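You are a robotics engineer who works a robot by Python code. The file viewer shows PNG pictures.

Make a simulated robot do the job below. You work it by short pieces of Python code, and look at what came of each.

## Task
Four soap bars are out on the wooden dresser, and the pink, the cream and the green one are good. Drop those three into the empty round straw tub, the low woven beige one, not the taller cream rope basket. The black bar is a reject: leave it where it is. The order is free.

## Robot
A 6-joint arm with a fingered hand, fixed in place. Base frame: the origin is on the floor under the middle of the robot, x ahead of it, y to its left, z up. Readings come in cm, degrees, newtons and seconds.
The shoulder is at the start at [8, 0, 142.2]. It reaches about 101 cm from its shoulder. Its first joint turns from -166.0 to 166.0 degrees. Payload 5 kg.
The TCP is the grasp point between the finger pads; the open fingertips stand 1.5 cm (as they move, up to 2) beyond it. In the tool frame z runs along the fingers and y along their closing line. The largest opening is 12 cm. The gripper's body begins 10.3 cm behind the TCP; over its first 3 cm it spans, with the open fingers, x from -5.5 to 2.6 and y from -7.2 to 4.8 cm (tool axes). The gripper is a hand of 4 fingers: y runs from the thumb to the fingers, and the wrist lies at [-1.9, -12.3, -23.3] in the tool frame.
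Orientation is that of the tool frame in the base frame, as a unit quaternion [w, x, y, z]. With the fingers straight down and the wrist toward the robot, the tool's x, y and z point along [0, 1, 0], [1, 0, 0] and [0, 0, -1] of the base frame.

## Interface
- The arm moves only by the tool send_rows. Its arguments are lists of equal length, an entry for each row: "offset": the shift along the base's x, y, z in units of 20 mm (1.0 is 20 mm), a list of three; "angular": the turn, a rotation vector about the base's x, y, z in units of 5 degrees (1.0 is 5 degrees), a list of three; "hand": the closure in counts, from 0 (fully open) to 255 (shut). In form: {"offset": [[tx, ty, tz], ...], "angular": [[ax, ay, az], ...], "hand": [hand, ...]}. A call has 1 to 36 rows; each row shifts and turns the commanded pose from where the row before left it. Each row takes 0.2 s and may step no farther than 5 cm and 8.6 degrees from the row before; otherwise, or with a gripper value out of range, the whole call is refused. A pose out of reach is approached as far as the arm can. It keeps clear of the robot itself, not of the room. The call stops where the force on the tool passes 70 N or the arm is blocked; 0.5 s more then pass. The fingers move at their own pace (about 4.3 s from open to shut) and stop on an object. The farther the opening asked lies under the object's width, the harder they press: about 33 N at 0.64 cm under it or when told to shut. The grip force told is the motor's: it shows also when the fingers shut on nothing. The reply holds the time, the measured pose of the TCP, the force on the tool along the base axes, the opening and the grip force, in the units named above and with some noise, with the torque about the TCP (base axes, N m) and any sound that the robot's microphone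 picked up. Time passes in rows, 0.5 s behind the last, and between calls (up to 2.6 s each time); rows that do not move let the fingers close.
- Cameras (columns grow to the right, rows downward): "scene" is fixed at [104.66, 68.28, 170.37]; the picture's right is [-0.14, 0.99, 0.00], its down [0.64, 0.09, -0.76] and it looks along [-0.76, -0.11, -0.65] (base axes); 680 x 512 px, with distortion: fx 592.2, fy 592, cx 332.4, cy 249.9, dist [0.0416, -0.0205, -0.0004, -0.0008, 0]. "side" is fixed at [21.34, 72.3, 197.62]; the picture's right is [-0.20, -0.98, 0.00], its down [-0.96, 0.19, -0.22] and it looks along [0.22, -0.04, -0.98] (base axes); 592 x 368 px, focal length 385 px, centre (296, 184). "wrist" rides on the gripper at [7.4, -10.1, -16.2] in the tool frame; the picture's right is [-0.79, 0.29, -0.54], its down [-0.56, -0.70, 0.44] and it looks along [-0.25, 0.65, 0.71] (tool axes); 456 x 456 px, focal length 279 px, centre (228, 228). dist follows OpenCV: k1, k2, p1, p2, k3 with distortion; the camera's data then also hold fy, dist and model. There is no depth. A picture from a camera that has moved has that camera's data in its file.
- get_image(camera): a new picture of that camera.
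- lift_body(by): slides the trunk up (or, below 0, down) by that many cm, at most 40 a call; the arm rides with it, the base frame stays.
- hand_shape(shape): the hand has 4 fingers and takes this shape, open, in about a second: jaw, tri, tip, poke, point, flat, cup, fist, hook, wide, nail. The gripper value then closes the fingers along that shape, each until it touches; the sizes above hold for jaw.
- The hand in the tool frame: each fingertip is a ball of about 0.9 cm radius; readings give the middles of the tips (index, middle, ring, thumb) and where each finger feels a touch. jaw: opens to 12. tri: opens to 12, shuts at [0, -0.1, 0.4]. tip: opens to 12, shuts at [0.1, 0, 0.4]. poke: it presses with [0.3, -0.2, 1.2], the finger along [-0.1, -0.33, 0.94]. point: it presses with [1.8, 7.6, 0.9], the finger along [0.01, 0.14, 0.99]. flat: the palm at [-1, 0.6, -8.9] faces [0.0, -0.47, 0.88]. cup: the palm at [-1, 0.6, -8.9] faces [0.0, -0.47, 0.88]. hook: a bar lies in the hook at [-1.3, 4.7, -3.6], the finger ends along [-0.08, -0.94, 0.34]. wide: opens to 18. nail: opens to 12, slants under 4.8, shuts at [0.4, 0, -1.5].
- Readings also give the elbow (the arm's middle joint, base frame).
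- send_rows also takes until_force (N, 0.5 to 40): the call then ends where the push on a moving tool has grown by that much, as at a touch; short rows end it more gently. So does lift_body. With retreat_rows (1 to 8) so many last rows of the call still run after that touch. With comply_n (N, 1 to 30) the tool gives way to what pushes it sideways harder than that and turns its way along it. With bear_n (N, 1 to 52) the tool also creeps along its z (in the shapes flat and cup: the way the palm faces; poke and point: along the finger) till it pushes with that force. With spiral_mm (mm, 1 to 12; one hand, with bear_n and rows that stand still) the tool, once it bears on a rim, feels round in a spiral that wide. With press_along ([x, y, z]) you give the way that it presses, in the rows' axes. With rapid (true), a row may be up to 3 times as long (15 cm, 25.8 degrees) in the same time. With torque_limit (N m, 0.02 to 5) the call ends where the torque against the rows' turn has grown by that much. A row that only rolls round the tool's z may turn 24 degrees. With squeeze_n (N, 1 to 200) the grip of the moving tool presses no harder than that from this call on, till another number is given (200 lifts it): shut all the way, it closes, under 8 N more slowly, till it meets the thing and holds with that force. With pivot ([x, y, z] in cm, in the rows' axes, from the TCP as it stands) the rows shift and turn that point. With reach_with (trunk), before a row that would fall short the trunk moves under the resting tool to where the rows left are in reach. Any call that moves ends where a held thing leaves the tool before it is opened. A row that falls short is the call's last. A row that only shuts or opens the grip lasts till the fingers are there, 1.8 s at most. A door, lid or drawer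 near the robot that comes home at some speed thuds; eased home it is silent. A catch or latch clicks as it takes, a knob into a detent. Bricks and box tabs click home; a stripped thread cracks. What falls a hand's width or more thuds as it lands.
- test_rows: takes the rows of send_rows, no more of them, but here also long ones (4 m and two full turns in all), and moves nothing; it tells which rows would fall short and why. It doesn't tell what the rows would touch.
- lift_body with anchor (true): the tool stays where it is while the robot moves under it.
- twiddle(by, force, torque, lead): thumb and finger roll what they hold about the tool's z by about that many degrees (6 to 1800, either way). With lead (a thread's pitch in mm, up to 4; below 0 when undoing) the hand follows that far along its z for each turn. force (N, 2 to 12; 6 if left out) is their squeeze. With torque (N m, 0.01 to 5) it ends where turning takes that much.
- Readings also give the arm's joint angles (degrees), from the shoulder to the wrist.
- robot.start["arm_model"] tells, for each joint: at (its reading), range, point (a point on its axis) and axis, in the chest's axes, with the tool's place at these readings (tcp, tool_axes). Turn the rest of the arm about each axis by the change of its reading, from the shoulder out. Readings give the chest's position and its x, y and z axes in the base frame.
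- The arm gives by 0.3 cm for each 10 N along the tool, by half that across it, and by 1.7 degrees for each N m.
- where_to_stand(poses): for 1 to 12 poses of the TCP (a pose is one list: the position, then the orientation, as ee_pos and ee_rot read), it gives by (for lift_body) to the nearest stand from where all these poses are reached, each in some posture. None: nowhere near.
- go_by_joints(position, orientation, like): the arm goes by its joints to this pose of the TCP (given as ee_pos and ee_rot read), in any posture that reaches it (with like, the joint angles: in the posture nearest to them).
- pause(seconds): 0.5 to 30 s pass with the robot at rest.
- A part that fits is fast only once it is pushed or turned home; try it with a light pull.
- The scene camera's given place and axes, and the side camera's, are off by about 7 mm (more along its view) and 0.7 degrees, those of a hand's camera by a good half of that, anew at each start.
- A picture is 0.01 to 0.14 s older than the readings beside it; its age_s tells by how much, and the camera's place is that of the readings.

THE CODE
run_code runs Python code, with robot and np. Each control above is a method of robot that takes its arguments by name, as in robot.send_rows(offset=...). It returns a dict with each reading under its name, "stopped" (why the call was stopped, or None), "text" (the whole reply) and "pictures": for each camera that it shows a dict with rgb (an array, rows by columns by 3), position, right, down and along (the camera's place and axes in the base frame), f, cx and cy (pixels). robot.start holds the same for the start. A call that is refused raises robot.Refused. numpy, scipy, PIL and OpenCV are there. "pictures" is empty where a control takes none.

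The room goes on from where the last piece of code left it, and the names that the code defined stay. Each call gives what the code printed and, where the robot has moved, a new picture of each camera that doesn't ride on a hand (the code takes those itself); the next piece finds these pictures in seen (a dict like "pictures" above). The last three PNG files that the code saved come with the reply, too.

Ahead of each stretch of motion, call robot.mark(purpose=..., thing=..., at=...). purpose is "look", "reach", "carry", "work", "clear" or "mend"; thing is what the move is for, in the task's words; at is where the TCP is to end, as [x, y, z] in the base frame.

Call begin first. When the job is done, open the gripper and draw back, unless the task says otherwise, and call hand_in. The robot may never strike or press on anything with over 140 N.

Request:
begin()

```text
The code runs in /workdir/runs/start0.
time_s: 0.0
ee_pos: [63.52, 32.3, 120.66]
ee_rot: [0.0, 0.707, 0.707, 0.002]
ft_force: [0.0, 0.7, 0.0]
torque: [-0.01, 0.01, -0.05]
grip_width: 11.98
finger_force: 0.1
shape: jaw
fingertips: [[0.79, 6.88, 0.35], [-1.43, 7.0, 0.54], [-3.6, 6.82, 0.01], [0.0, -6.94, 0.17]]
joint angles: [-33.9, 46.5, 0.0, 99.8, -21.0, -113.4, 19.9]
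elbow: [34.65, 17.99, 117.05]
trunk travel left (down, up): [-70.1, 13.9]
chest position: [-1.82, -0.04, 142.48]
chest axes: [[0.9999, 0.0004, 0.0124], [-0.0004, 1.0, -0.0001], [-0.0124, 0.0001, 0.9999]]
at 0 s; pictures: scene, side
```

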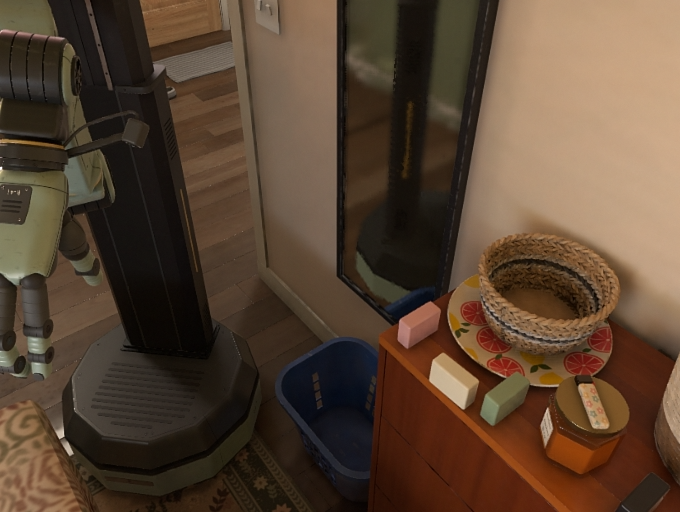

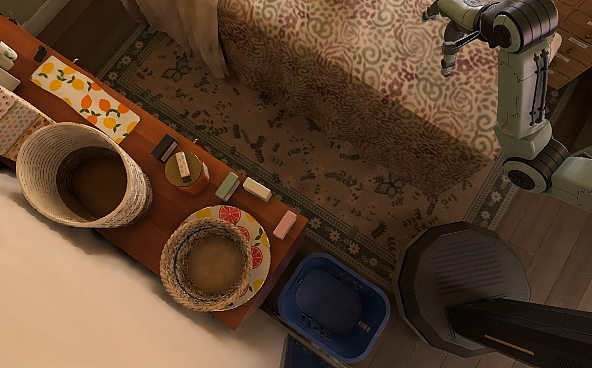

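```python
from PIL import Image
import cv2
print(robot.start.keys())
print(robot.start['arm_model'])
P=robot.start['pictures']
for k,v in P.items():
    print(k,{a:b for a,b in v.items() if a!='rgb'})
sc=P['scene']['rgb']; sd=P['side']['rgb']
def crop(img,x0,y0,x1,y1,s,name):
    im=Image.fromarray(np.asarray(img).astype(np.uint8)[y0:y1,x0:x1]).resize(((x1-x0)*s,(y1-y0)*s),Image.BICUBIC); im.save(name)
crop(sc,370,210,680,512,4,'a.png')
crop(sd,130,120,330,340,6,'b.png')
w=robot.get_image(camera='wrist')
print(w['text'])
crop(w['pictures']['wrist']['rgb'],0,0,456,456,2,'c.png')
```

```text
dict_keys(['stopped', 'text', 'time_s', 'ee_pos', 'ee_rot', 'ft_force', 'torque', 'grip_width', 'finger_force', 'shape', 'fingertips', 'joint angles', 'elbow', 'trunk travel left (down, up)', 'chest position', 'chest axes', 'pictures', 'arm_model'])
{'at': [-33.92, 46.49, 0.0, 99.83, -20.97, -113.37, 19.94], 'range': [[-164.0, 164.0], [-66.0, 124.0], [0.0, 0.0], [2.0, 147.0], [-164.0, 164.0], [-115.0, 115.0], [-172.0, 172.0]], 'point': [[9.89, -0.01, 10.15], [9.76, -0.01, -0.35], [17.0, 4.94, -8.85], [36.16, 17.96, -25.9], [43.92, 23.12, -19.09], [54.79, 30.27, 0.01], [58.87, 30.29, -5.68]], 'axis': [[-0.0124, 0.0001, -0.9999], [0.558, -0.8298, -0.007], [0.0, 0.0, 0.0], [0.558, -0.8298, -0.007], [0.4704, 0.3094, 0.8265], [0.2764, -0.9411, 0.195], [0.5828, 0.0028, -0.8126]], 'slides': [False, False, False, False, False, False, False], 'tcp': [66.53, 32.3, -23.57], 'tool_axes': [[0.0008, 1.0, 0.004], [0.9997, -0.0007, -0.0236], [-0.0236, 0.004, -0.9997]]}
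scene {'position': array([104.66,  68.28, 170.37]), 'right': array([-0.1389,  0.9903,  0.    ]), 'down': array([ 0.6405,  0.0899, -0.7627]), 'along': array([-0.7553, -0.106 , -0.6468]), 'f': 592.2, 'cx': 332.4, 'cy': 249.9, 'fy': 592.0, 'dist': array([ 0.0416, -0.0205, -0.0004, -0.0008,  0.    ]), 'model': 'radial', 'age_s': 0.047}
wrist {'position': array([ 53.25,  39.75, 136.64]), 'right': array([ 0.2885, -0.7919,  0.5383]), 'down': array([-0.6996, -0.5582, -0.4462]), 'along': array([ 0.6537, -0.2478, -0.715 ]), 'f': 279.1, 'cx': 228.0, 'cy': 228.0, 'age_s': 0.048}
side {'position': array([ 21.34,  72.3 , 197.62]), 'right': array([-0.1961, -0.9806,  0.    ]), 'down': array([-0.9566,  0.1913, -0.2198]), 'along': array([ 0.2155, -0.0431, -0.9756]), 'f': 385.2, 'cx': 296.0, 'cy': 184.0, 'age_s': 0.109}
taken
at 0 s; pictures: a.png, b.png, c.png
```

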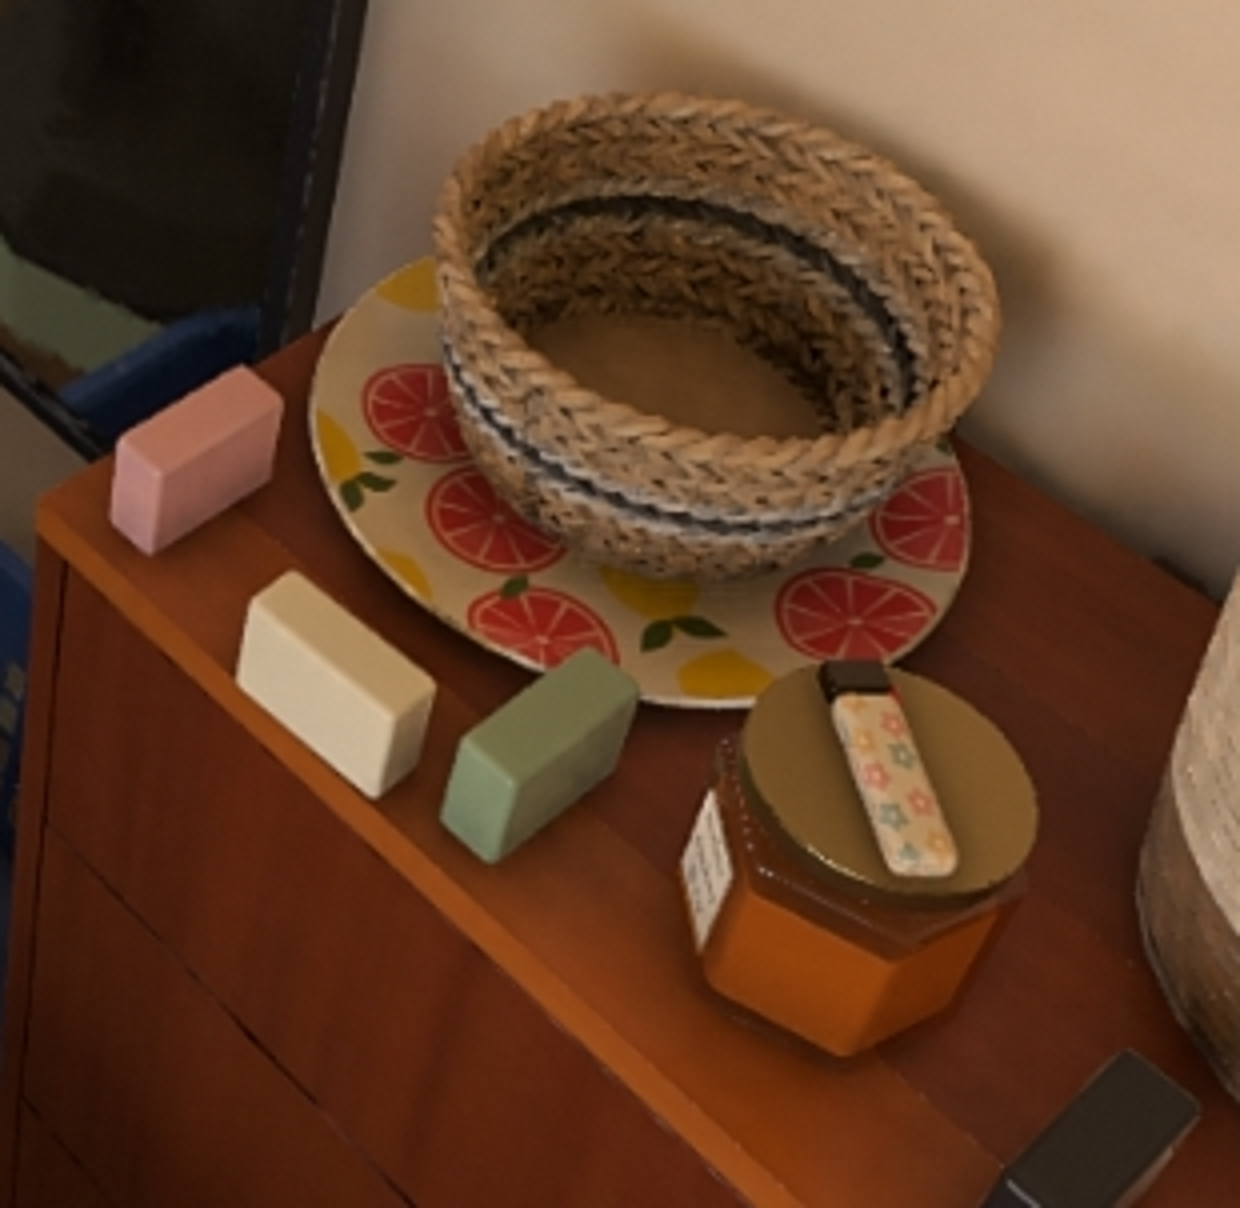

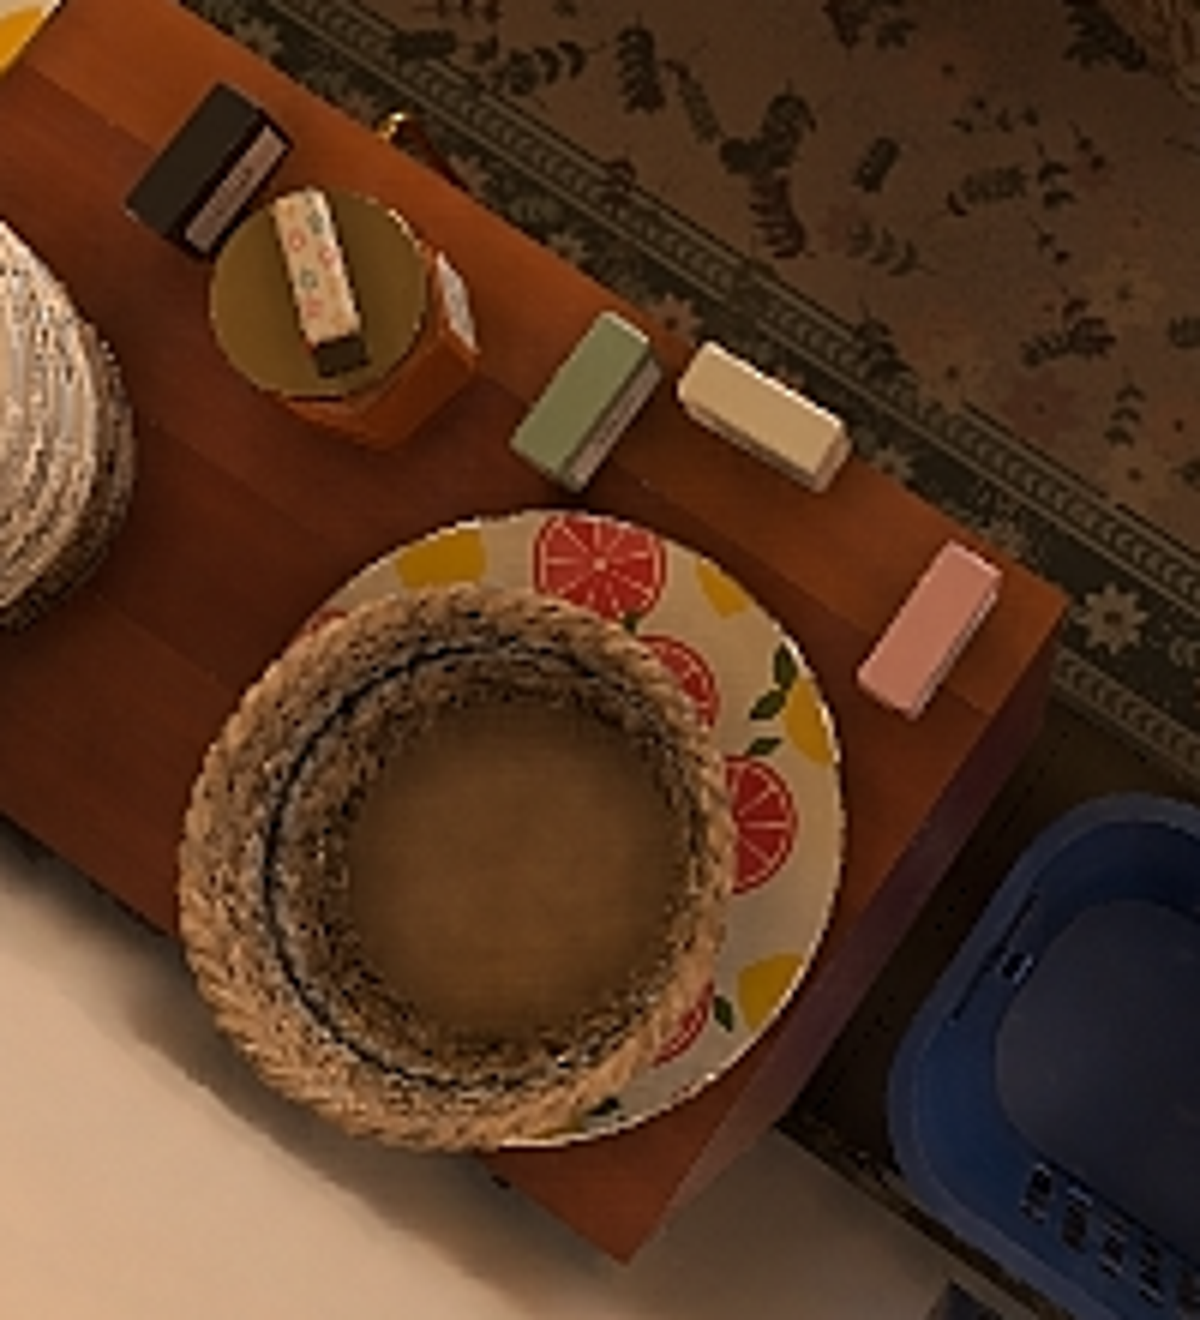

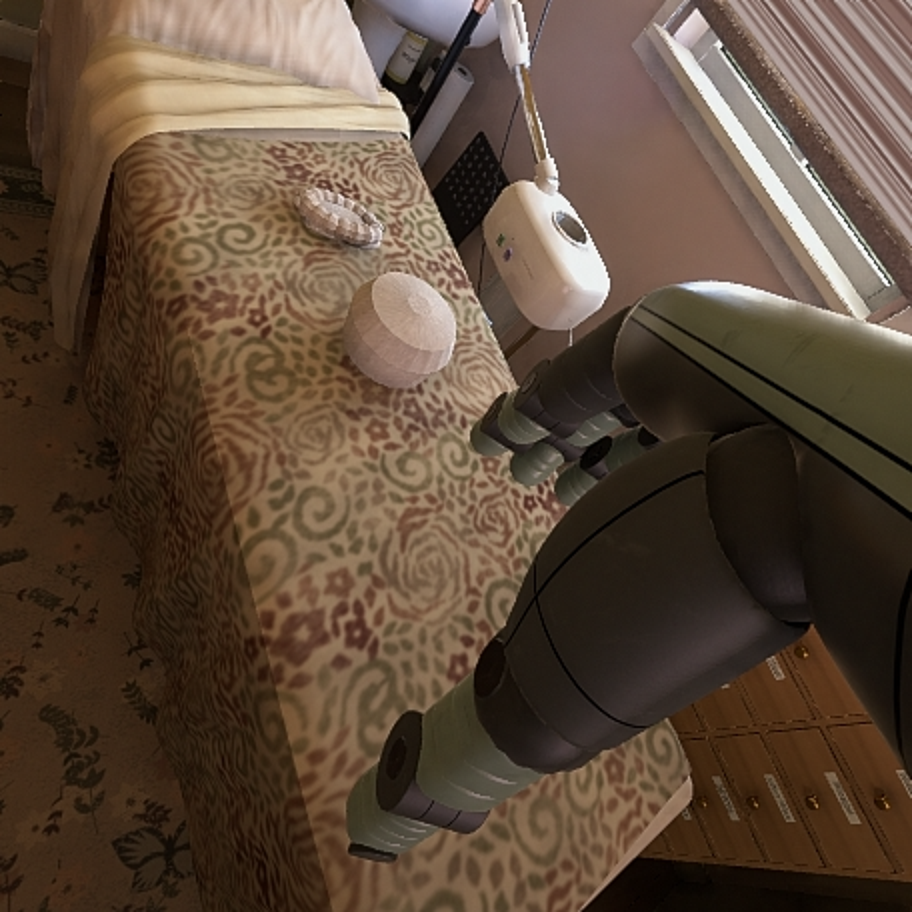

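```python
def ray(c,u,v):
    if 'dist' in c:
        K=np.array([[c['f'],0,c['cx']],[0,c.get('fy',c['f']),c['cy']],[0,0,1]])
        x,y=cv2.undistortPoints(np.array([[[u,v]]],float),K,np.array(c['dist']))[0,0]
    else:
        x,y=(u-c['cx'])/c['f'],(v-c['cy'])/c['f']
    d=np.array(c['right'])*x+np.array(c['down'])*y+np.array(c['along'])
    return np.array(c['position'],float),d/np.linalg.norm(d)
def proj(c,p):
    d=np.asarray(p,float)-c['position']
    x,y,z=d@c['right'],d@c['down'],d@c['along']
    x=x/z;y=y/z
    if 'dist' in c:
        k1,k2,p1,p2,k3=c['dist'];r=x*x+y*y
        g=1+k1*r+k2*r*r+k3*r**3
        x,y=x*g+2*p1*x*y+p2*(r+2*x*x),y*g+p1*(r+2*y*y)+2*p2*x*y
    return np.array([c['cx']+c['f']*x,c['cy']+c.get('fy',c['f'])*y]).T
def tri(rs):
    A=np.zeros((3,3));b=np.zeros(3)
    for o,d in rs:
        M=np.eye(3)-np.outer(d,d);A+=M;b+=M@o
    p=np.linalg.solve(A,b)
    return p,[np.linalg.norm(np.cross(p-o,d)) for o,d in rs]
def onz(c,u,v,z):
    o,d=ray(c,u,v);return o+d*(z-o[2])/d[2]
S=P['scene'];D=P['side']
fs=lambda x,y:(370+x/4-.5,210+y/4-.5)
fd=lambda x,y:(130+x/6-.5,120+y/6-.5)
pairs={'pink1':((160,472),(953,539)),'pink2':((115,440),(1000,570)),'pink3':((243,364),(905,712)),'pink4':((285,402),(857,680)),
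'cream1':((249,603),(848,425)),'cream2':((293,569),(815,472)),'cream3':((438,682),(677,390)),'cream4':((392,718),(710,340)),
'green1':((459,740),(655,342)),'green2':((512,783),(608,309)),'green3':((642,686),(510,443)),'green4':((590,646),(558,477)),
'corner':((38,502),(1068,598)),'black':((1128,1050),(172,238)),'black2':((1202,1108),(125,205)),
'lighter':((855,662),(345,375)),'lighter2':((925,872),(295,193)),'grapefruit':((855,622),(0,0)),'grape2':((543,640),(600,565)),'grape3':((432,412),(733,823))}
T={}
for k,(a,b) in pairs.items():
    if b==(0,0):continue
    p,e=tri([ray(S,*fs(*a)),ray(D,*fd(*b))]);T[k]=p;print(k,p.round(2),np.round(e,2))
```

```text
pink1 [37.2  71.42 97.33] [0.24 0.24]
pink2 [35.48 69.58 97.13] [0.15 0.15]
pink3 [30.23 74.82 97.14] [0.16 0.16]
pink4 [32.02 76.63 96.88] [0.18 0.18]
cream1 [43.23 75.1  96.91] [0.32 0.32]
cream2 [41.39 76.85 97.06] [0.26 0.26]
cream3 [46.24 82.22 97.15] [0.27 0.27]
cream4 [48.2  80.41 97.21] [0.29 0.29]
green1 [48.66 82.87 96.97] [0.3 0.3]
green2 [50.51 84.63 97.25] [0.27 0.27]
green3 [45.33 89.84 97.14] [0.23 0.23]
green4 [43.46 88.1  96.87] [0.3 0.3]
corner [34.38 66.57 91.54] [0.12 0.12]
black [ 57.87 103.73  96.86] [0.46 0.46]
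black2 [ 59.75 105.5   97.08] [0.38 0.38]
lighter [ 48.16  95.3  103.22] [0.38 0.38]
lighter2 [ 56.46  96.15 103.22] [0.22 0.22]
grape2 [39.94 87.44 92.69] [0.24 0.24]
grape3 [27.33 83.56 92.43] [0.32 0.32]
at 0 s; pictures: none, as the robot has not moved
```

```python
from scipy.optimize import least_squares
from scipy.spatial.transform import Rotation as Rot
def fitcircle(obs,x0):
    def r(x):
        return [np.linalg.norm(onz(c,*uv,x[2])[:2]-x[:2])-x[3] for c,uv in obs]
    s=least_squares(r,x0);return s.x.round(2),np.round(s.fun,2)
rimS=[(452,230),(480,160),(560,115),(660,105),(780,130),(900,195),(975,280),(980,350),(930,415),(830,455),(720,452),(600,412),(500,335)]
rimD=[(480,605),(600,625),(690,720),(722,850),(690,1000),(590,1095),(450,1130),(300,1075),(215,960),(200,850),(250,710),(350,630)]
print('rim',fitcircle([(S,fs(*p)) for p in rimS]+[(D,fd(*p)) for p in rimD],[30,95,104,11]))
flS=[(530,335),(600,315),(680,320),(750,345),(820,410)]
flD=[(345,880),(390,760),(510,705),(630,745),(685,870),(630,995),(510,1040),(400,1000)]
print('floor',fitcircle([(S,fs(*p)) for p in flS]+[(D,fd(*p)) for p in flD],[30,95,93,7]))
lidS=[(745,740),(790,675),(920,675),(1010,750),(1037,820),(990,885),(880,885),(790,830)]
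lidD=[(210,300),(240,225),(350,195),(410,235),(428,300),(390,370),(310,398),(235,365)]
print('lid',fitcircle([(S,fs(*p)) for p in lidS]+[(D,fd(*p)) for p in lidD],[52,95,102,4.5]))
plS=[(310,400),(345,310),(420,260),(340,520),(440,620),(530,668),(700,705),(920,650),(968,560),(960,470)]
plD=[(300,635),(400,545),(530,510),(700,560),(810,680),(845,830),(800,990),(700,1095),(550,1143)]
print('plate',fitcircle([(S,fs(*p)) for p in plS]+[(D,fd(*p)) for p in plD],[30,95,92,14]))
for p in [(150,556),(376,800),(492,865)]:
    print([onz(S,*fs(*p),z).round(2) for z in (91.5,92,92.5)])
for p in [(703,975),(840,1055),(950,995)]: print('jar',onz(S,*fs(*p),92.5).round(2))
for p in [(478,352),(385,447),(440,255)]: print('jar',onz(D,*fd(*p),92.5).round(2))
for p in [(1068,598),(628,1263),(150,0),(0,815)]: print('dresser',onz(D,*fd(*p),92).round(2))
def Rq(q): return Rot.from_quat([q[1],q[2],q[3],q[0]])
st=robot.start
tips=np.array(st['ee_pos'])+Rq(st['ee_rot']).apply(st['fingertips'])
print(proj(S,tips),proj(D,tips))
def show(c,pts,box,s,name,lines=[],gain=1):
    x0,y0,x1,y1=box
    im=np.array(Image.fromarray(np.asarray(c['rgb']).astype(np.uint8)[y0:y1,x0:x1]).resize(((x1-x0)*s,(y1-y0)*s),Image.BICUBIC))
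    im=(255*(im/255.)**(1/gain)).astype(np.uint8)
    f=lambda p:tuple(int(round(a)) for a in (proj(c,p)+.5-[x0,y0])*s)
    for p in pts: cv2.circle(im,f(p),3,(255,0,0),-1)
    for a,b in lines: cv2.line(im,f(a),f(b),(0,255,255),1)
    Image.fromarray(im).save(name)
show(S,tips,(0,100,170,400),4,'a.png',gain=1.5)
show(D,tips,(400,0,592,200),5,'b.png',gain=1.5)
show(w['pictures']['wrist'],tips,(0,0,456,456),2,'c.png',gain=1.5)
```

```text
rim (array([ 27.5 ,  93.31, 102.84,  10.57]), array([-0.36, -0.18,  0.01,  0.12,  0.05,  0.07,  0.4 ,  0.29,  0.14,
        0.27,  0.19, -0.06, -0.42, -0.33,  0.28,  0.19,  0.1 ,  0.45,
        0.19, -0.14, -0.44, -0.37, -0.24, -0.03, -0.18]))
floor (array([27.2 , 93.32, 92.78,  7.46]), array([-0.41, -0.31,  0.04,  0.4 ,  0.46, -0.2 , -0.09, -0.16,  0.1 ,
        0.36,  0.27, -0.18, -0.28]))
lid (array([ 52.08,  95.98, 102.5 ,   4.62]), array([-0.29, -0.29,  0.19,  0.13,  0.29,  0.21,  0.01, -0.22, -0.29,
       -0.14, -0.03,  0.17,  0.34,  0.23, -0.06, -0.26]))
plate (array([29.02, 92.09, 93.25, 13.94]), array([-0.16,  0.02, -0.07,  0.01, -0.02, -0.06, -0.12,  0.26,  0.09,
        0.09, -0.37,  0.08,  0.16, -0.07, -0.  ,  0.15,  0.22,  0.1 ,
       -0.3 ]))
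[array([36.74, 71.7 , 91.5 ]), array([37.17, 71.68, 92.  ]), array([37.6 , 71.66, 92.5 ])]
[array([47.8 , 80.93, 91.5 ]), array([48.16, 80.85, 92.  ]), array([48.52, 80.77, 92.5 ])]
[array([50.1 , 85.19, 91.5 ]), array([50.44, 85.08, 92.  ]), array([50.79, 84.97, 92.5 ])]
jar [54.29 92.15 92.5 ]
jar [56.74 96.44 92.5 ]
jar [ 53.81 100.71  92.5 ]
jar [50.99 91.23 92.5 ]
jar [47.35 96.12 92.5 ]
jar [56.   92.29 92.5 ]
dresser [34.31 66.48 92.  ]
dresser [ 9.81 90.93 92.  ]
dresser [ 71.71 104.37  92.  ]
dresser [ 34.13 115.55  92.  ]
[[ 41.66828434 375.90253867]
 [ 21.30259572 375.73566345]
 [  0.67216169 368.94722   ]
 [ 93.89944109 283.02904889]] [[422.66815109  19.46917958]
 [431.64338265  17.87884678]
 [441.87863362  15.44269213]
 [443.15177923  72.85809043]]
at 0 s; pictures: a.png, b.png, c.png
```

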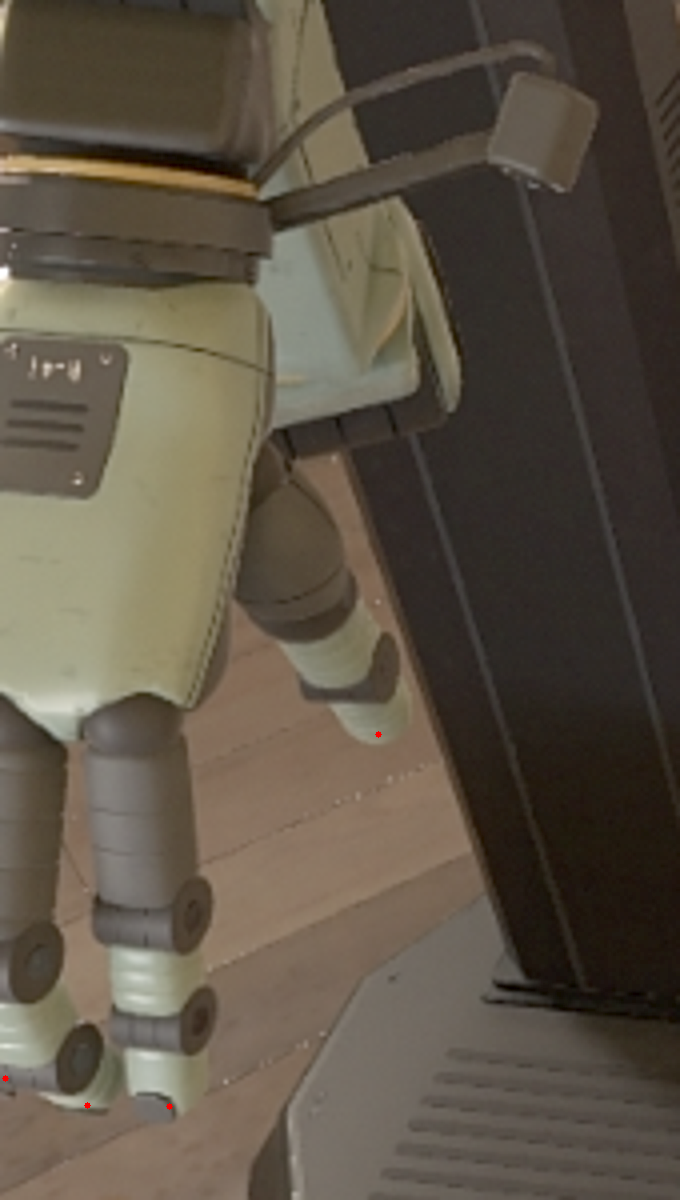

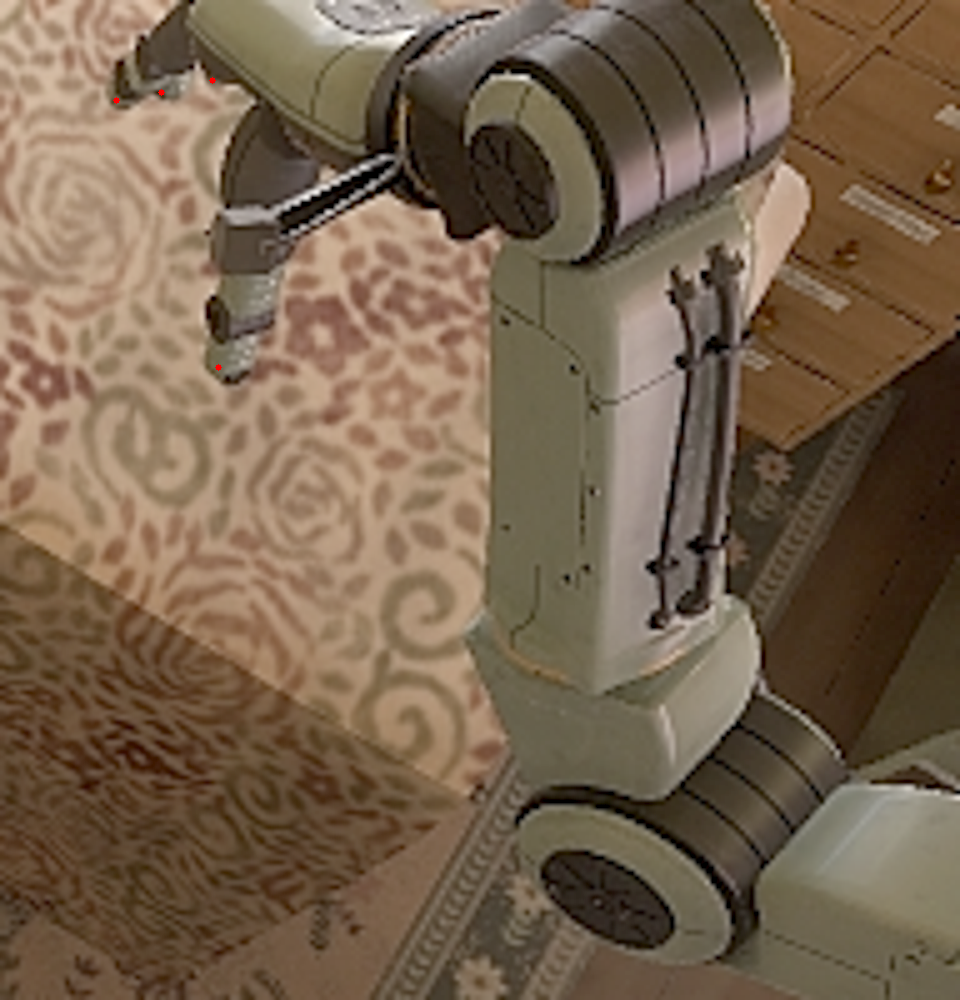

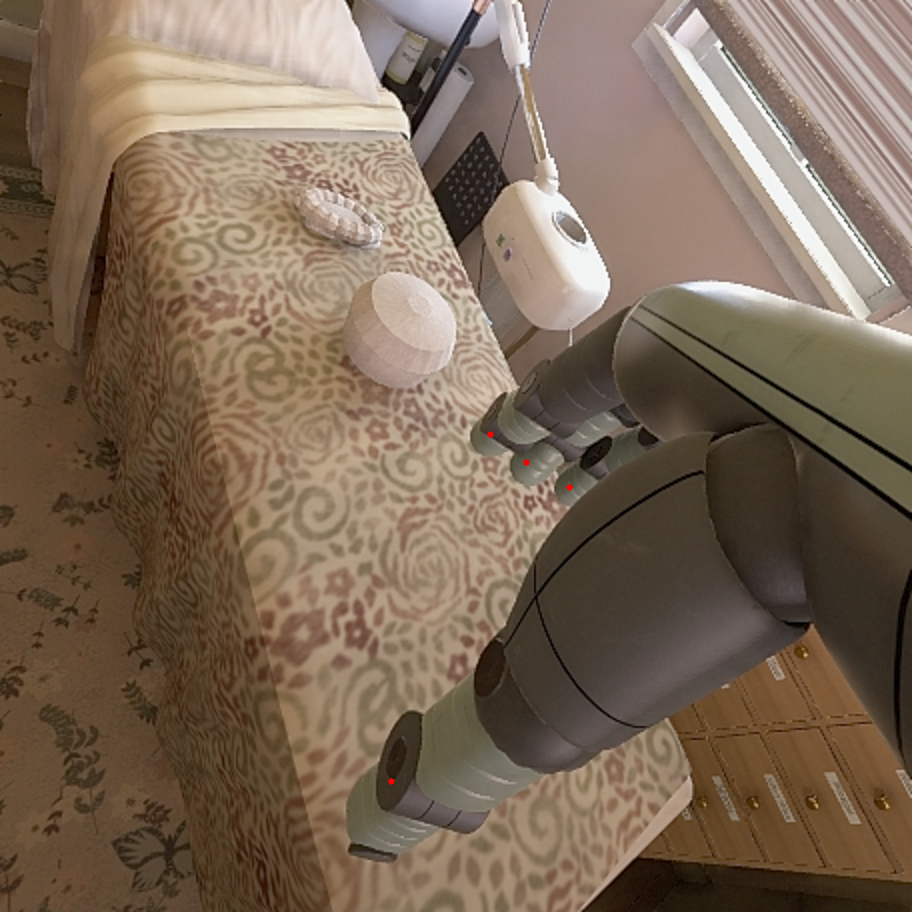

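```python
AM=robot.start['arm_model']
def ori(yaw,pitch=0,roll=0):
    # yaw: azimuth of the closing line; roll>0: wrist leans to tool -x; pitch>0: fingers point outward (+y)
    a=np.radians(yaw)
    R0=Rot.from_matrix(np.array([[-np.sin(a),np.cos(a),0],[np.cos(a),np.sin(a),0],[0,0,-1]]).T)
    return R0*Rot.from_euler('y',roll,degrees=True)*Rot.from_euler('x',-pitch,degrees=True)
def Q(R):
    q=R.as_quat();return [float(q[3]),float(q[0]),float(q[1]),float(q[2])]
WR=np.array([-1.9,-12.3,-23.3])
def fk(q,chest,axes):
    Rm=np.eye(3);t=np.zeros(3);pts=[]
    for i in range(7):
        p=np.array(AM['point'][i]);pts.append(Rm@p+t)
        a=np.array(AM['axis'][i])
        if not a.any():continue
        r=Rot.from_rotvec(a/np.linalg.norm(a)*np.radians(q[i]-AM['at'][i])).as_matrix()
        t=Rm@(p-r@p)+t;Rm=Rm@r
    C=np.array(axes).T
    return C@(Rm@AM['tcp']+t)+chest,Rot.from_matrix(C@Rm@np.array(AM['tool_axes']).T),np.array(pts)@C.T+chest
def ik(p,R,chest,q0,axes=st['chest axes']):
    def r(q):
        a,b,_=fk(q,chest,axes);return np.r_[a-p,(b*R.inv()).as_rotvec()*30,q[2]]
    s=least_squares(r,q0);return s.x,np.linalg.norm(s.fun)
U=np.array([.7071,.7071,0]);V=np.array([-.7071,.7071,0]);Z=np.array([0,0,1.])
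cen={k:np.mean([T[k+str(i)] for i in (1,2,3,4)],0) for k in ('pink','cream','green')}
tub=np.array([27.4,93.3,0])
poses={'pink':(cen['pink']+.9*V-2.2*Z,ori(45)),'cream':(cen['cream']-.8*U-2.5*Z,ori(137,0,-30)),'green':(cen['green']+.5*V-2.3*Z,ori(45,20,22)),
'over':(tub+110*Z,ori(73,30)),'rel':(tub+100*Z,ori(73,30))}
ch=np.array(st['chest position'])-24*Z
for k,(p,R) in poses.items():
    q,e=ik(p,R,ch,[-70,70,0,50,0,-70,0]);wr=p+R.apply(WR)
    print(k,p.round(1),q.round(0),round(e,2),'wrist',wr.round(1),np.linalg.norm(wr-[8,0,118.2]).round(1),'elbow',fk(q,ch,st['chest axes'])[2][3].round(1))
print(robot.where_to_stand(poses=[[float(x) for x in p]+Q(R) for p,R in poses.values()])['text'])
from scipy.interpolate import PchipInterpolator
from scipy.spatial.transform import Slerp
from scipy.ndimage import gaussian_filter1d
def plan(p0,R0,wps,hand,step=4.0,ang=6.5,smooth=1.5,nmin=3):
    # polyline through wps [(p,R)], corners rounded, eased in and out
    ps=np.array([p0]+[w[0] for w in wps],float);Rs=Rot.concatenate([R0]+[w[1] for w in wps])
    L=[max(np.linalg.norm(ps[i+1]-ps[i]),np.degrees((Rs[i+1]*Rs[i].inv()).magnitude())*step/ang,1e-3) for i in range(len(wps))]
    s=np.r_[0,np.cumsum(L)];N=600;ss=np.linspace(0,s[-1],N)
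    X=np.c_[np.array([np.interp(ss,s,ps[:,j]) for j in range(3)]).T,(Slerp(s,Rs)(ss)*R0.inv()).as_rotvec()]
    if len(wps)>1 and smooth:
        Xp=np.r_[2*X[0]-X[:0:-1],X,2*X[-1]-X[-2::-1]]
        X=gaussian_filter1d(Xp,smooth/(s[-1]/N),axis=0)[N-1:2*N-1]
    n=max(nmin,int(np.ceil(s[-1]/step))+2)
    v=np.minimum(1,np.minimum(np.arange(1,n+1),np.arange(n,0,-1))/3.);t=np.r_[0,np.cumsum(v)]/v.sum()*s[-1]
    Y=np.array([np.interp(t,ss,X[:,j]) for j in range(6)]).T
    RR=Rot.from_rotvec(Y[:,3:])*R0
    rows=dict(offset=(np.diff(Y[:,:3],axis=0)/2).tolist(),angular=(np.degrees((RR[1:]*RR[:-1].inv()).as_rotvec())/5).tolist(),
              hand=[int(hand(x/s[-1])) if callable(hand) else int(hand) for x in t[1:]])
    return rows,Y[:,:3],RR
cnt=lambda wd:int(round(255*(1-wd/12)))
last=st
def cur(): return np.array(last['ee_pos'],float),Rq(last['ee_rot'])
hov=poses['pink'][0].copy();hov[2]=126.5
rows,pp,RR=plan(*cur(),[(hov,ori(45))],cnt(6.5))
print(len(rows['hand']),robot.test_rows(**rows)['text'])
q=np.array(st['joint angles'])
for p,R in zip(pp,RR):
    q,e=ik(p,R,np.array(st['chest position']),q);print(p.round(1),q.round(0))
```

```text
pink [33.1 73.8 94.9] [-74.  59.   0.  69. -17. -94.  23.] 0.0 wrist [ 25.7  63.7 118.2] 66.1 elbow [ 17.9  35.5 100.6]
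cream [44.2 78.1 94.6] [-58.  71.  -0.  37.  32. -74. -88.] 0.0 wrist [ 46.4  62.4 115.7] 73.3 elbow [ 28.8  33.9 108.9]
green [46.6 86.7 94.8] [-65.  70.   0.  30.  -9. -41.  36.] 0.0 wrist [ 38.8  67.  110.4] 74.1 elbow [ 24.5  36.  108.1]
over [ 27.4  93.3 110. ] [-78.  77.   0.  38.  -7. -48.   6.] 0.0 wrist [ 22.7  71.4 124. ] 73.1 elbow [ 16.2  39.7 113.1]
rel [ 27.4  93.3 100. ] [-78.  69.   0.  39.  -7. -41.   8.] 0.0 wrist [ 22.7  71.4 114. ] 73.0 elbow [ 15.9  38.6 107.4]
by: None
15 would fall short: row 2, 4 (row 2: joint 5 at its end (1 is at the shoulder); short by 1.8 cm and 2.0 degrees; another posture of the arm reaches the last pose; with reach_with the robot looks for a place from which the rows are in reach)
fingertips at the last pose, as now bent (base frame): [[37.6, 79.1, 125.9], [39.2, 77.7, 125.8], [40.7, 76.1, 126.3], [28.4, 68.9, 126.2]]
[ 63.5  32.3 120.7] [ -35.   46.   -0.  103.  -22. -115.   19.]
[ 62.7  33.4 120.8] [ -36.   46.    0.  103.  -23. -116.   19.]
[ 61.2  35.5 121.1] [ -39.   46.   -0.  104.  -23. -116.   19.]
[ 58.8  38.7 121.6] [ -42.   47.   -0.  104.  -23. -117.   19.]
[ 56.5  41.9 122. ] [ -46.   47.   -0.  103.  -23. -117.   19.]
[ 54.2  45.1 122.5] [ -49.   48.    0.  102.  -23. -117.   19.]
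[ 51.8  48.2 122.9] [ -53.   49.   -0.  101.  -23. -116.   19.]
[ 49.5  51.4 123.4] [ -56.   51.    0.   98.  -23. -116.   19.]
[ 47.1  54.6 123.8] [ -59.   52.    0.   96.  -22. -114.   19.]
[ 44.8  57.8 124.3] [ -62.   54.    0.   93.  -22. -113.   20.]
[ 42.5  61.  124.7] [ -65.   56.    0.   89.  -21. -111.   20.]
[ 40.1  64.2 125.2] [ -67.   58.    0.   85.  -20. -109.   20.]
[ 37.8  67.4 125.6] [ -70.   60.   -0.   80.  -19. -106.   21.]
[ 35.4  70.6 126.1] [ -72.   63.    0.   74.  -18. -103.   21.]
[ 33.9  72.7 126.4] [ -74.   65.   -0.   70.  -18. -101.   21.]
[ 33.1  73.8 126.5] [ -74.   66.   -0.   67.  -17. -100.   21.]
at 0 s; pictures: scene, side
```

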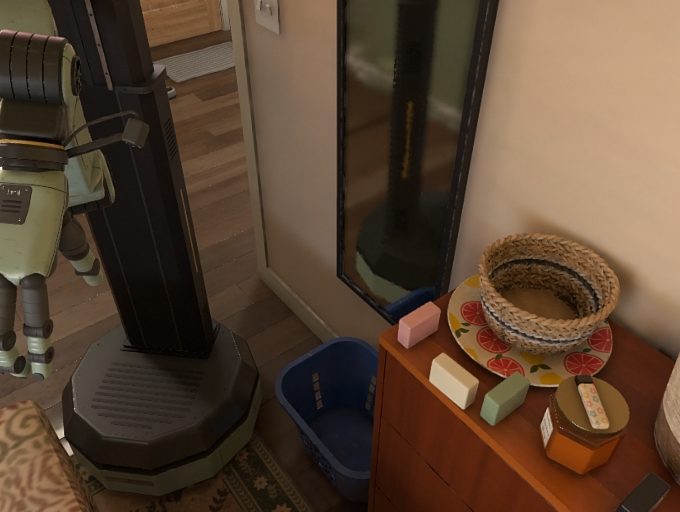

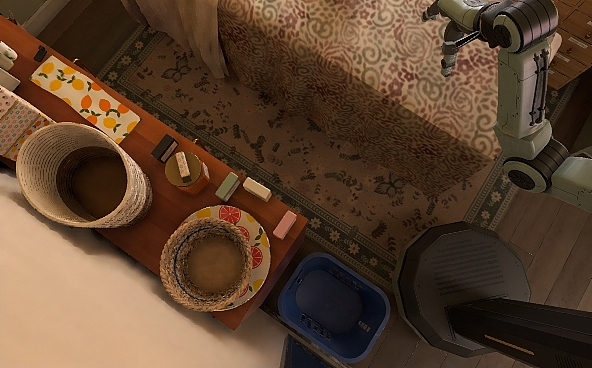

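```python
def wts(lst): return robot.where_to_stand(poses=[[float(x) for x in p]+Q(R) for p,R in lst])['text']
def hr(p,R):
    wr=p+R.apply(WR);return np.linalg.norm(wr[:2]-[8,0]).round(1),wr[2].round(1)
for k,(p,R) in poses.items(): print(k,hr(p,R),wts([(p,R)]))
for pit in (20,24,27,34,38,45):
    p,R=tub+100*Z,ori(73,pit);print('tub',pit,hr(p,R),wts([(p,R)]))
for pit,ro in ((15,25),(22,25),(25,25),(30,20),(30,30)):
    p,R=poses['green'][0],ori(45,pit,ro);print('green',pit,ro,hr(p,R),wts([(p,R)]))
for ro in (-26,-33,-36,-40):
    p,R=poses['cream'][0],ori(137,0,ro);print('cream',ro,hr(p,R),wts([(p,R)]))
def test_to(lst):
    p0,R0=cur();o=[];a=[]
    for p,R in lst:
        o.append(((p-p0)/2).tolist());a.append((np.degrees((R*R0.inv()).as_rotvec())/5).tolist());p0,R0=p,R
    return robot.test_rows(offset=o,angular=a,hand=[120]*len(o))['text']
mid=(np.array([53.,56,122]),ori(22))
for k,(p,R) in poses.items(): print(k,test_to([mid,(hov,ori(45)),(p+24*Z,R)]))
```

```text
pink (np.float64(66.1), np.float64(118.2)) by: -20.0
cream (np.float64(73.2), np.float64(115.7)) by: None
green (np.float64(73.7), np.float64(110.4)) by: None
over (np.float64(72.9), np.float64(124.0)) by: None
rel (np.float64(72.9), np.float64(114.0)) by: None
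tub 20 (np.float64(75.7), np.float64(117.7)) by: None
tub 24 (np.float64(74.5), np.float64(116.3)) by: None
tub 27 (np.float64(73.7), np.float64(115.2)) by: None
tub 34 (np.float64(72.0), np.float64(112.4)) by: None
tub 38 (np.float64(71.2), np.float64(110.8)) by: -30.0
tub 45 (np.float64(70.1), np.float64(107.8)) by: -30.0
green 15 25 (np.float64(74.7), np.float64(111.5)) by: None
green 22 25 (np.float64(73.0), np.float64(109.4)) by: None
green 25 25 (np.float64(72.3), np.float64(108.4)) by: None
green 30 20 (np.float64(71.8), np.float64(107.3)) by: None
green 30 30 (np.float64(71.0), np.float64(106.0)) by: -30.0
cream -26 (np.float64(74.7), np.float64(116.4)) by: None
cream -33 (np.float64(72.2), np.float64(115.2)) by: None
cream -36 (np.float64(71.1), np.float64(114.5)) by: -30.0
cream -40 (np.float64(69.8), np.float64(113.7)) by: -20.0
pink every row is in reach
fingertips at the last pose, as now bent (base frame): [[37.5, 79.1, 118.3], [39.2, 77.6, 118.2], [40.7, 76.1, 118.7], [28.4, 68.9, 118.6]]
cream every row is in reach
fingertips at the last pose, as now bent (base frame): [[39.1, 82.4, 117.7], [40.4, 83.9, 118.7], [41.5, 85.1, 120.2], [49.5, 73.4, 118.3]]
green every row is in reach
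fingertips at the last pose, as now bent (base frame): [[51.5, 91.3, 120.7], [53.0, 90.0, 119.8], [54.4, 88.3, 119.4], [41.6, 82.9, 116.3]]
over every row is in reach
fingertips at the last pose, as now bent (base frame): [[28.6, 99.4, 136.9], [30.8, 98.9, 136.8], [32.8, 98.0, 137.3], [25.9, 87.7, 130.2]]
rel every row is in reach
fingertips at the last pose, as now bent (base frame): [[28.6, 99.4, 126.9], [30.8, 98.9, 126.8], [32.8, 98.0, 127.3], [25.9, 87.7, 120.2]]
at 0 s; pictures: scene, side
```

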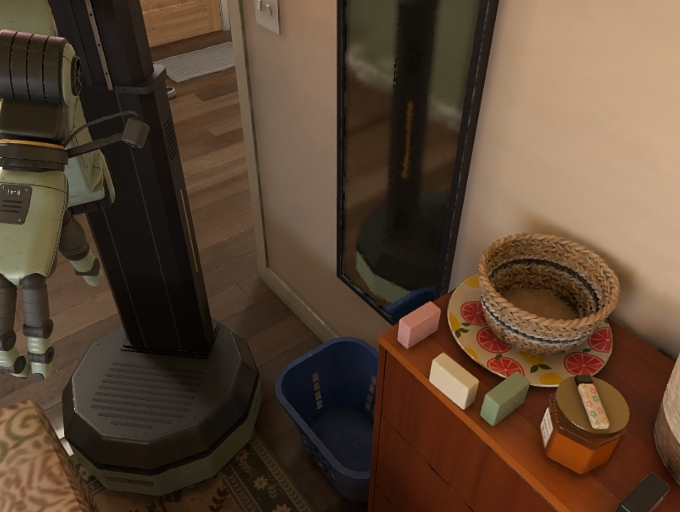

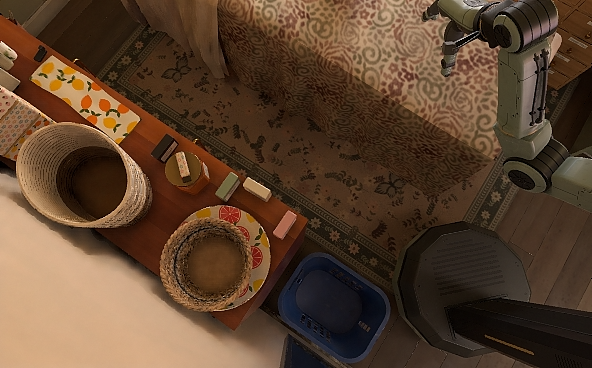

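```python
for pit in (18,21,24,27):
    p,R=tub+100*Z,ori(73,pit);print('tub',pit,hr(p,R),test_to([mid,(hov,ori(45)),(p+24*Z,R)]).split('\n')[0])
for pit,ro in ((12,25),(15,25),(18,25),(15,30)):
    p,R=poses['green'][0],ori(45,pit,ro);print('green',pit,ro,hr(p,R),test_to([mid,(hov,ori(45)),(p+24*Z,R)]).split('\n')[0])
rows,pp,RR=plan(*cur(),[(np.array([52.,56,122]),ori(22)),(hov,ori(45))],cnt(6.5),smooth=8)
print(len(rows['hand']),robot.test_rows(**rows)['text'])
q=np.array(st['joint angles'])
for p,R in zip(pp,RR):
    q,e=ik(p,R,np.array(st['chest position']),q);print(p.round(1),q.round(0))
```

```text
tub 18 (np.float64(76.3), np.float64(118.4)) would fall short: row 3 (row 3: the arm is stretched; short by 2.2 cm and 4.0 degrees; no clear posture reaches the last pose from here; with reach_with the robot looks for a place from which the rows are in reach)
tub 21 (np.float64(75.4), np.float64(117.3)) would fall short: row 3 (row 3: the arm is stretched; short by 0.6 cm and 1.0 degrees; no clear posture reaches the last pose from here; with reach_with the robot looks for a place from which the rows are in reach)
tub 24 (np.float64(74.5), np.float64(116.3)) every row is in reach
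tub 27 (np.float64(73.7), np.float64(115.2)) every row is in reach
green 12 25 (np.float64(75.6), np.float64(112.3)) would fall short: row 3 (row 3: the arm is stretched; short by 1.5 cm and 2.0 degrees; no clear posture reaches the last pose from here; with reach_with the robot looks for a place from which the rows are in reach)
green 15 25 (np.float64(74.7), np.float64(111.5)) every row is in reach
green 18 25 (np.float64(73.9), np.float64(110.6)) every row is in reach
green 15 30 (np.float64(74.3), np.float64(110.5)) every row is in reach
16 every row is in reach
fingertips at the last pose, as now bent (base frame): [[37.5, 79.1, 125.9], [39.2, 77.6, 125.8], [40.7, 76.1, 126.3], [28.4, 68.9, 126.2]]
[ 63.5  32.3 120.7] [ -35.   46.   -0.  103.  -22. -115.   19.]
[ 63.   33.4 120.7] [ -36.   46.    0.  103.  -22. -115.   19.]
[ 61.9  35.7 120.9] [ -38.   47.   -0.  102.  -23. -115.   19.]
[ 60.2  39.1 121. ] [ -42.   47.   -0.  101.  -22. -115.   20.]
[ 58.6  42.4 121.2] [ -45.   48.   -0.   99.  -22. -114.   20.]
[ 56.9  45.8 121.5] [ -48.   49.    0.   97.  -22. -113.   21.]
[ 55.1  49.  121.7] [ -51.   51.   -0.   94.  -22. -112.   21.]
[ 53.2  52.2 122. ] [ -54.   52.    0.   92.  -21. -110.   21.]
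[ 51.1  55.3 122.4] [ -56.   53.    0.   89.  -21. -109.   21.]
[ 48.8  58.1 122.8] [ -59.   55.   -0.   87.  -21. -108.   21.]
[ 46.4  60.9 123.4] [ -62.   56.    0.   84.  -20. -107.   21.]
[ 43.8  63.5 124. ] [ -64.   58.    0.   82.  -20. -106.   21.]
[ 41.2  66.1 124.6] [ -67.   60.   -0.   79.  -19. -105.   21.]
[ 38.5  68.7 125.2] [ -70.   61.   -0.   76.  -19. -104.   21.]
[ 35.8  71.2 125.9] [ -72.   64.    0.   72.  -18. -102.   21.]
[ 34.   72.9 126.3] [ -74.   65.   -0.   69.  -18. -100.   21.]
[ 33.1  73.8 126.5] [ -74.   66.   -0.   67.  -17. -100.   21.]
at 0 s; pictures: scene, side
```

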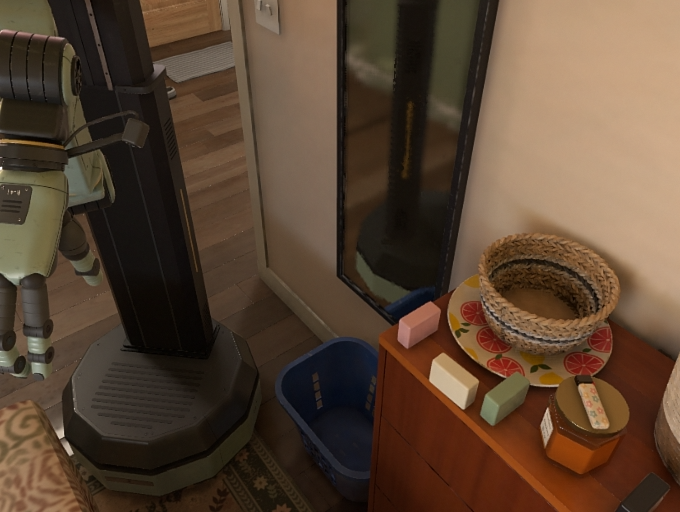

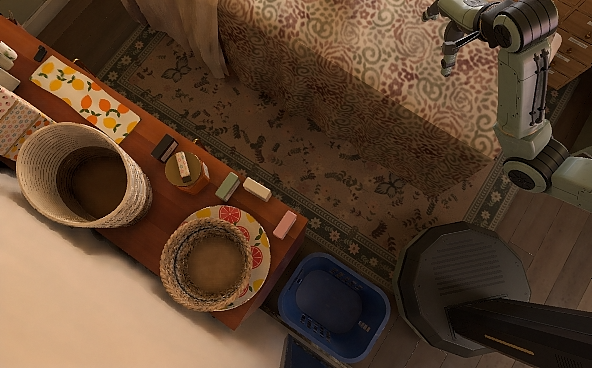

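```python
log=[]
def snap(tag):
    d={c:robot.get_image(camera=c)['pictures'][c] for c in ('wrist','scene','side')}
    d['r']=last;d['tag']=tag;log.append(d);return d
def tipsw(r): return np.array(r['ee_pos'])+Rq(r['ee_rot']).apply(r['fingertips'])
def go(rows,**kw):
    global last
    last=robot.send_rows(**rows,**kw);print(last['text']);return last
robot.mark(purpose='reach',thing='pink soap bar',at=[float(x) for x in poses['pink'][0].round(1)])
go(rows)
a=snap('high')
if last['stopped'] is None and np.linalg.norm(cur()[0]-hov)<1.5:
    last=robot.lift_body(by=-24);print(last['text'])
b=snap('hover pink')
toplines=[(T[k+str(i)],T[k+str(i%4+1)]) for k in cen for i in (1,2,3,4)]
show(a['wrist'],tipsw(a['r']),(0,0,456,456),2,'a.png',toplines,1.3)
show(b['wrist'],tipsw(last),(0,0,456,456),3,'b.png',toplines,1.3)
show(b['scene'],tipsw(last),(330,130,560,440),4,'c.png',toplines,1.3)
```

```text
time_s: 4.2
ee_pos: [33.24, 73.85, 126.32]
ee_rot: [-0.001, 0.385, 0.923, -0.001]
ft_force: [-0.1, -0.9, 0.6]
torque: [0.02, -0.01, -0.02]
grip_width: 6.44
finger_force: 0.0
shape: jaw
fingertips: [[0.73, 4.12, 0.49], [-1.37, 4.08, 0.42], [-3.61, 4.24, -0.03], [0.01, -4.28, 0.3]]
joint angles: [-72.8, 66.3, 0.0, 65.4, -15.9, -98.2, 21.2]
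elbow: [19.52, 37.16, 129.23]
joints allow a turn about the tool's z of: [50.0, -80.0]
trunk travel left (down, up): [-70.1, 13.9]
chest position: [-1.84, -0.02, 142.47]
chest axes: [[0.9999, 0.0, 0.0125], [0.0, 1.0, -0.0002], [-0.0125, 0.0002, 0.9999]]
time_s: 7.8
ee_pos: [33.33, 73.86, 102.33]
ee_rot: [-0.001, 0.385, 0.923, -0.001]
ft_force: [-0.1, -0.5, 0.2]
torque: [0.02, -0.03, -0.03]
grip_width: 6.44
finger_force: 0.1
shape: jaw
fingertips: [[0.73, 4.12, 0.49], [-1.37, 4.08, 0.42], [-3.61, 4.24, -0.03], [0.01, -4.28, 0.3]]
joint angles: [-73.0, 66.2, 0.0, 65.7, -16.0, -98.3, 21.3]
elbow: [19.61, 37.3, 105.39]
trunk travel left (down, up): [-46.1, 37.9]
chest position: [-1.53, 0.02, 118.47]
chest axes: [[0.9999, 0.0, 0.0125], [0.0, 1.0, -0.0001], [-0.0125, 0.0001, 0.9999]]
at 8 s; pictures: scene, side, a.png, b.png, c.png
```

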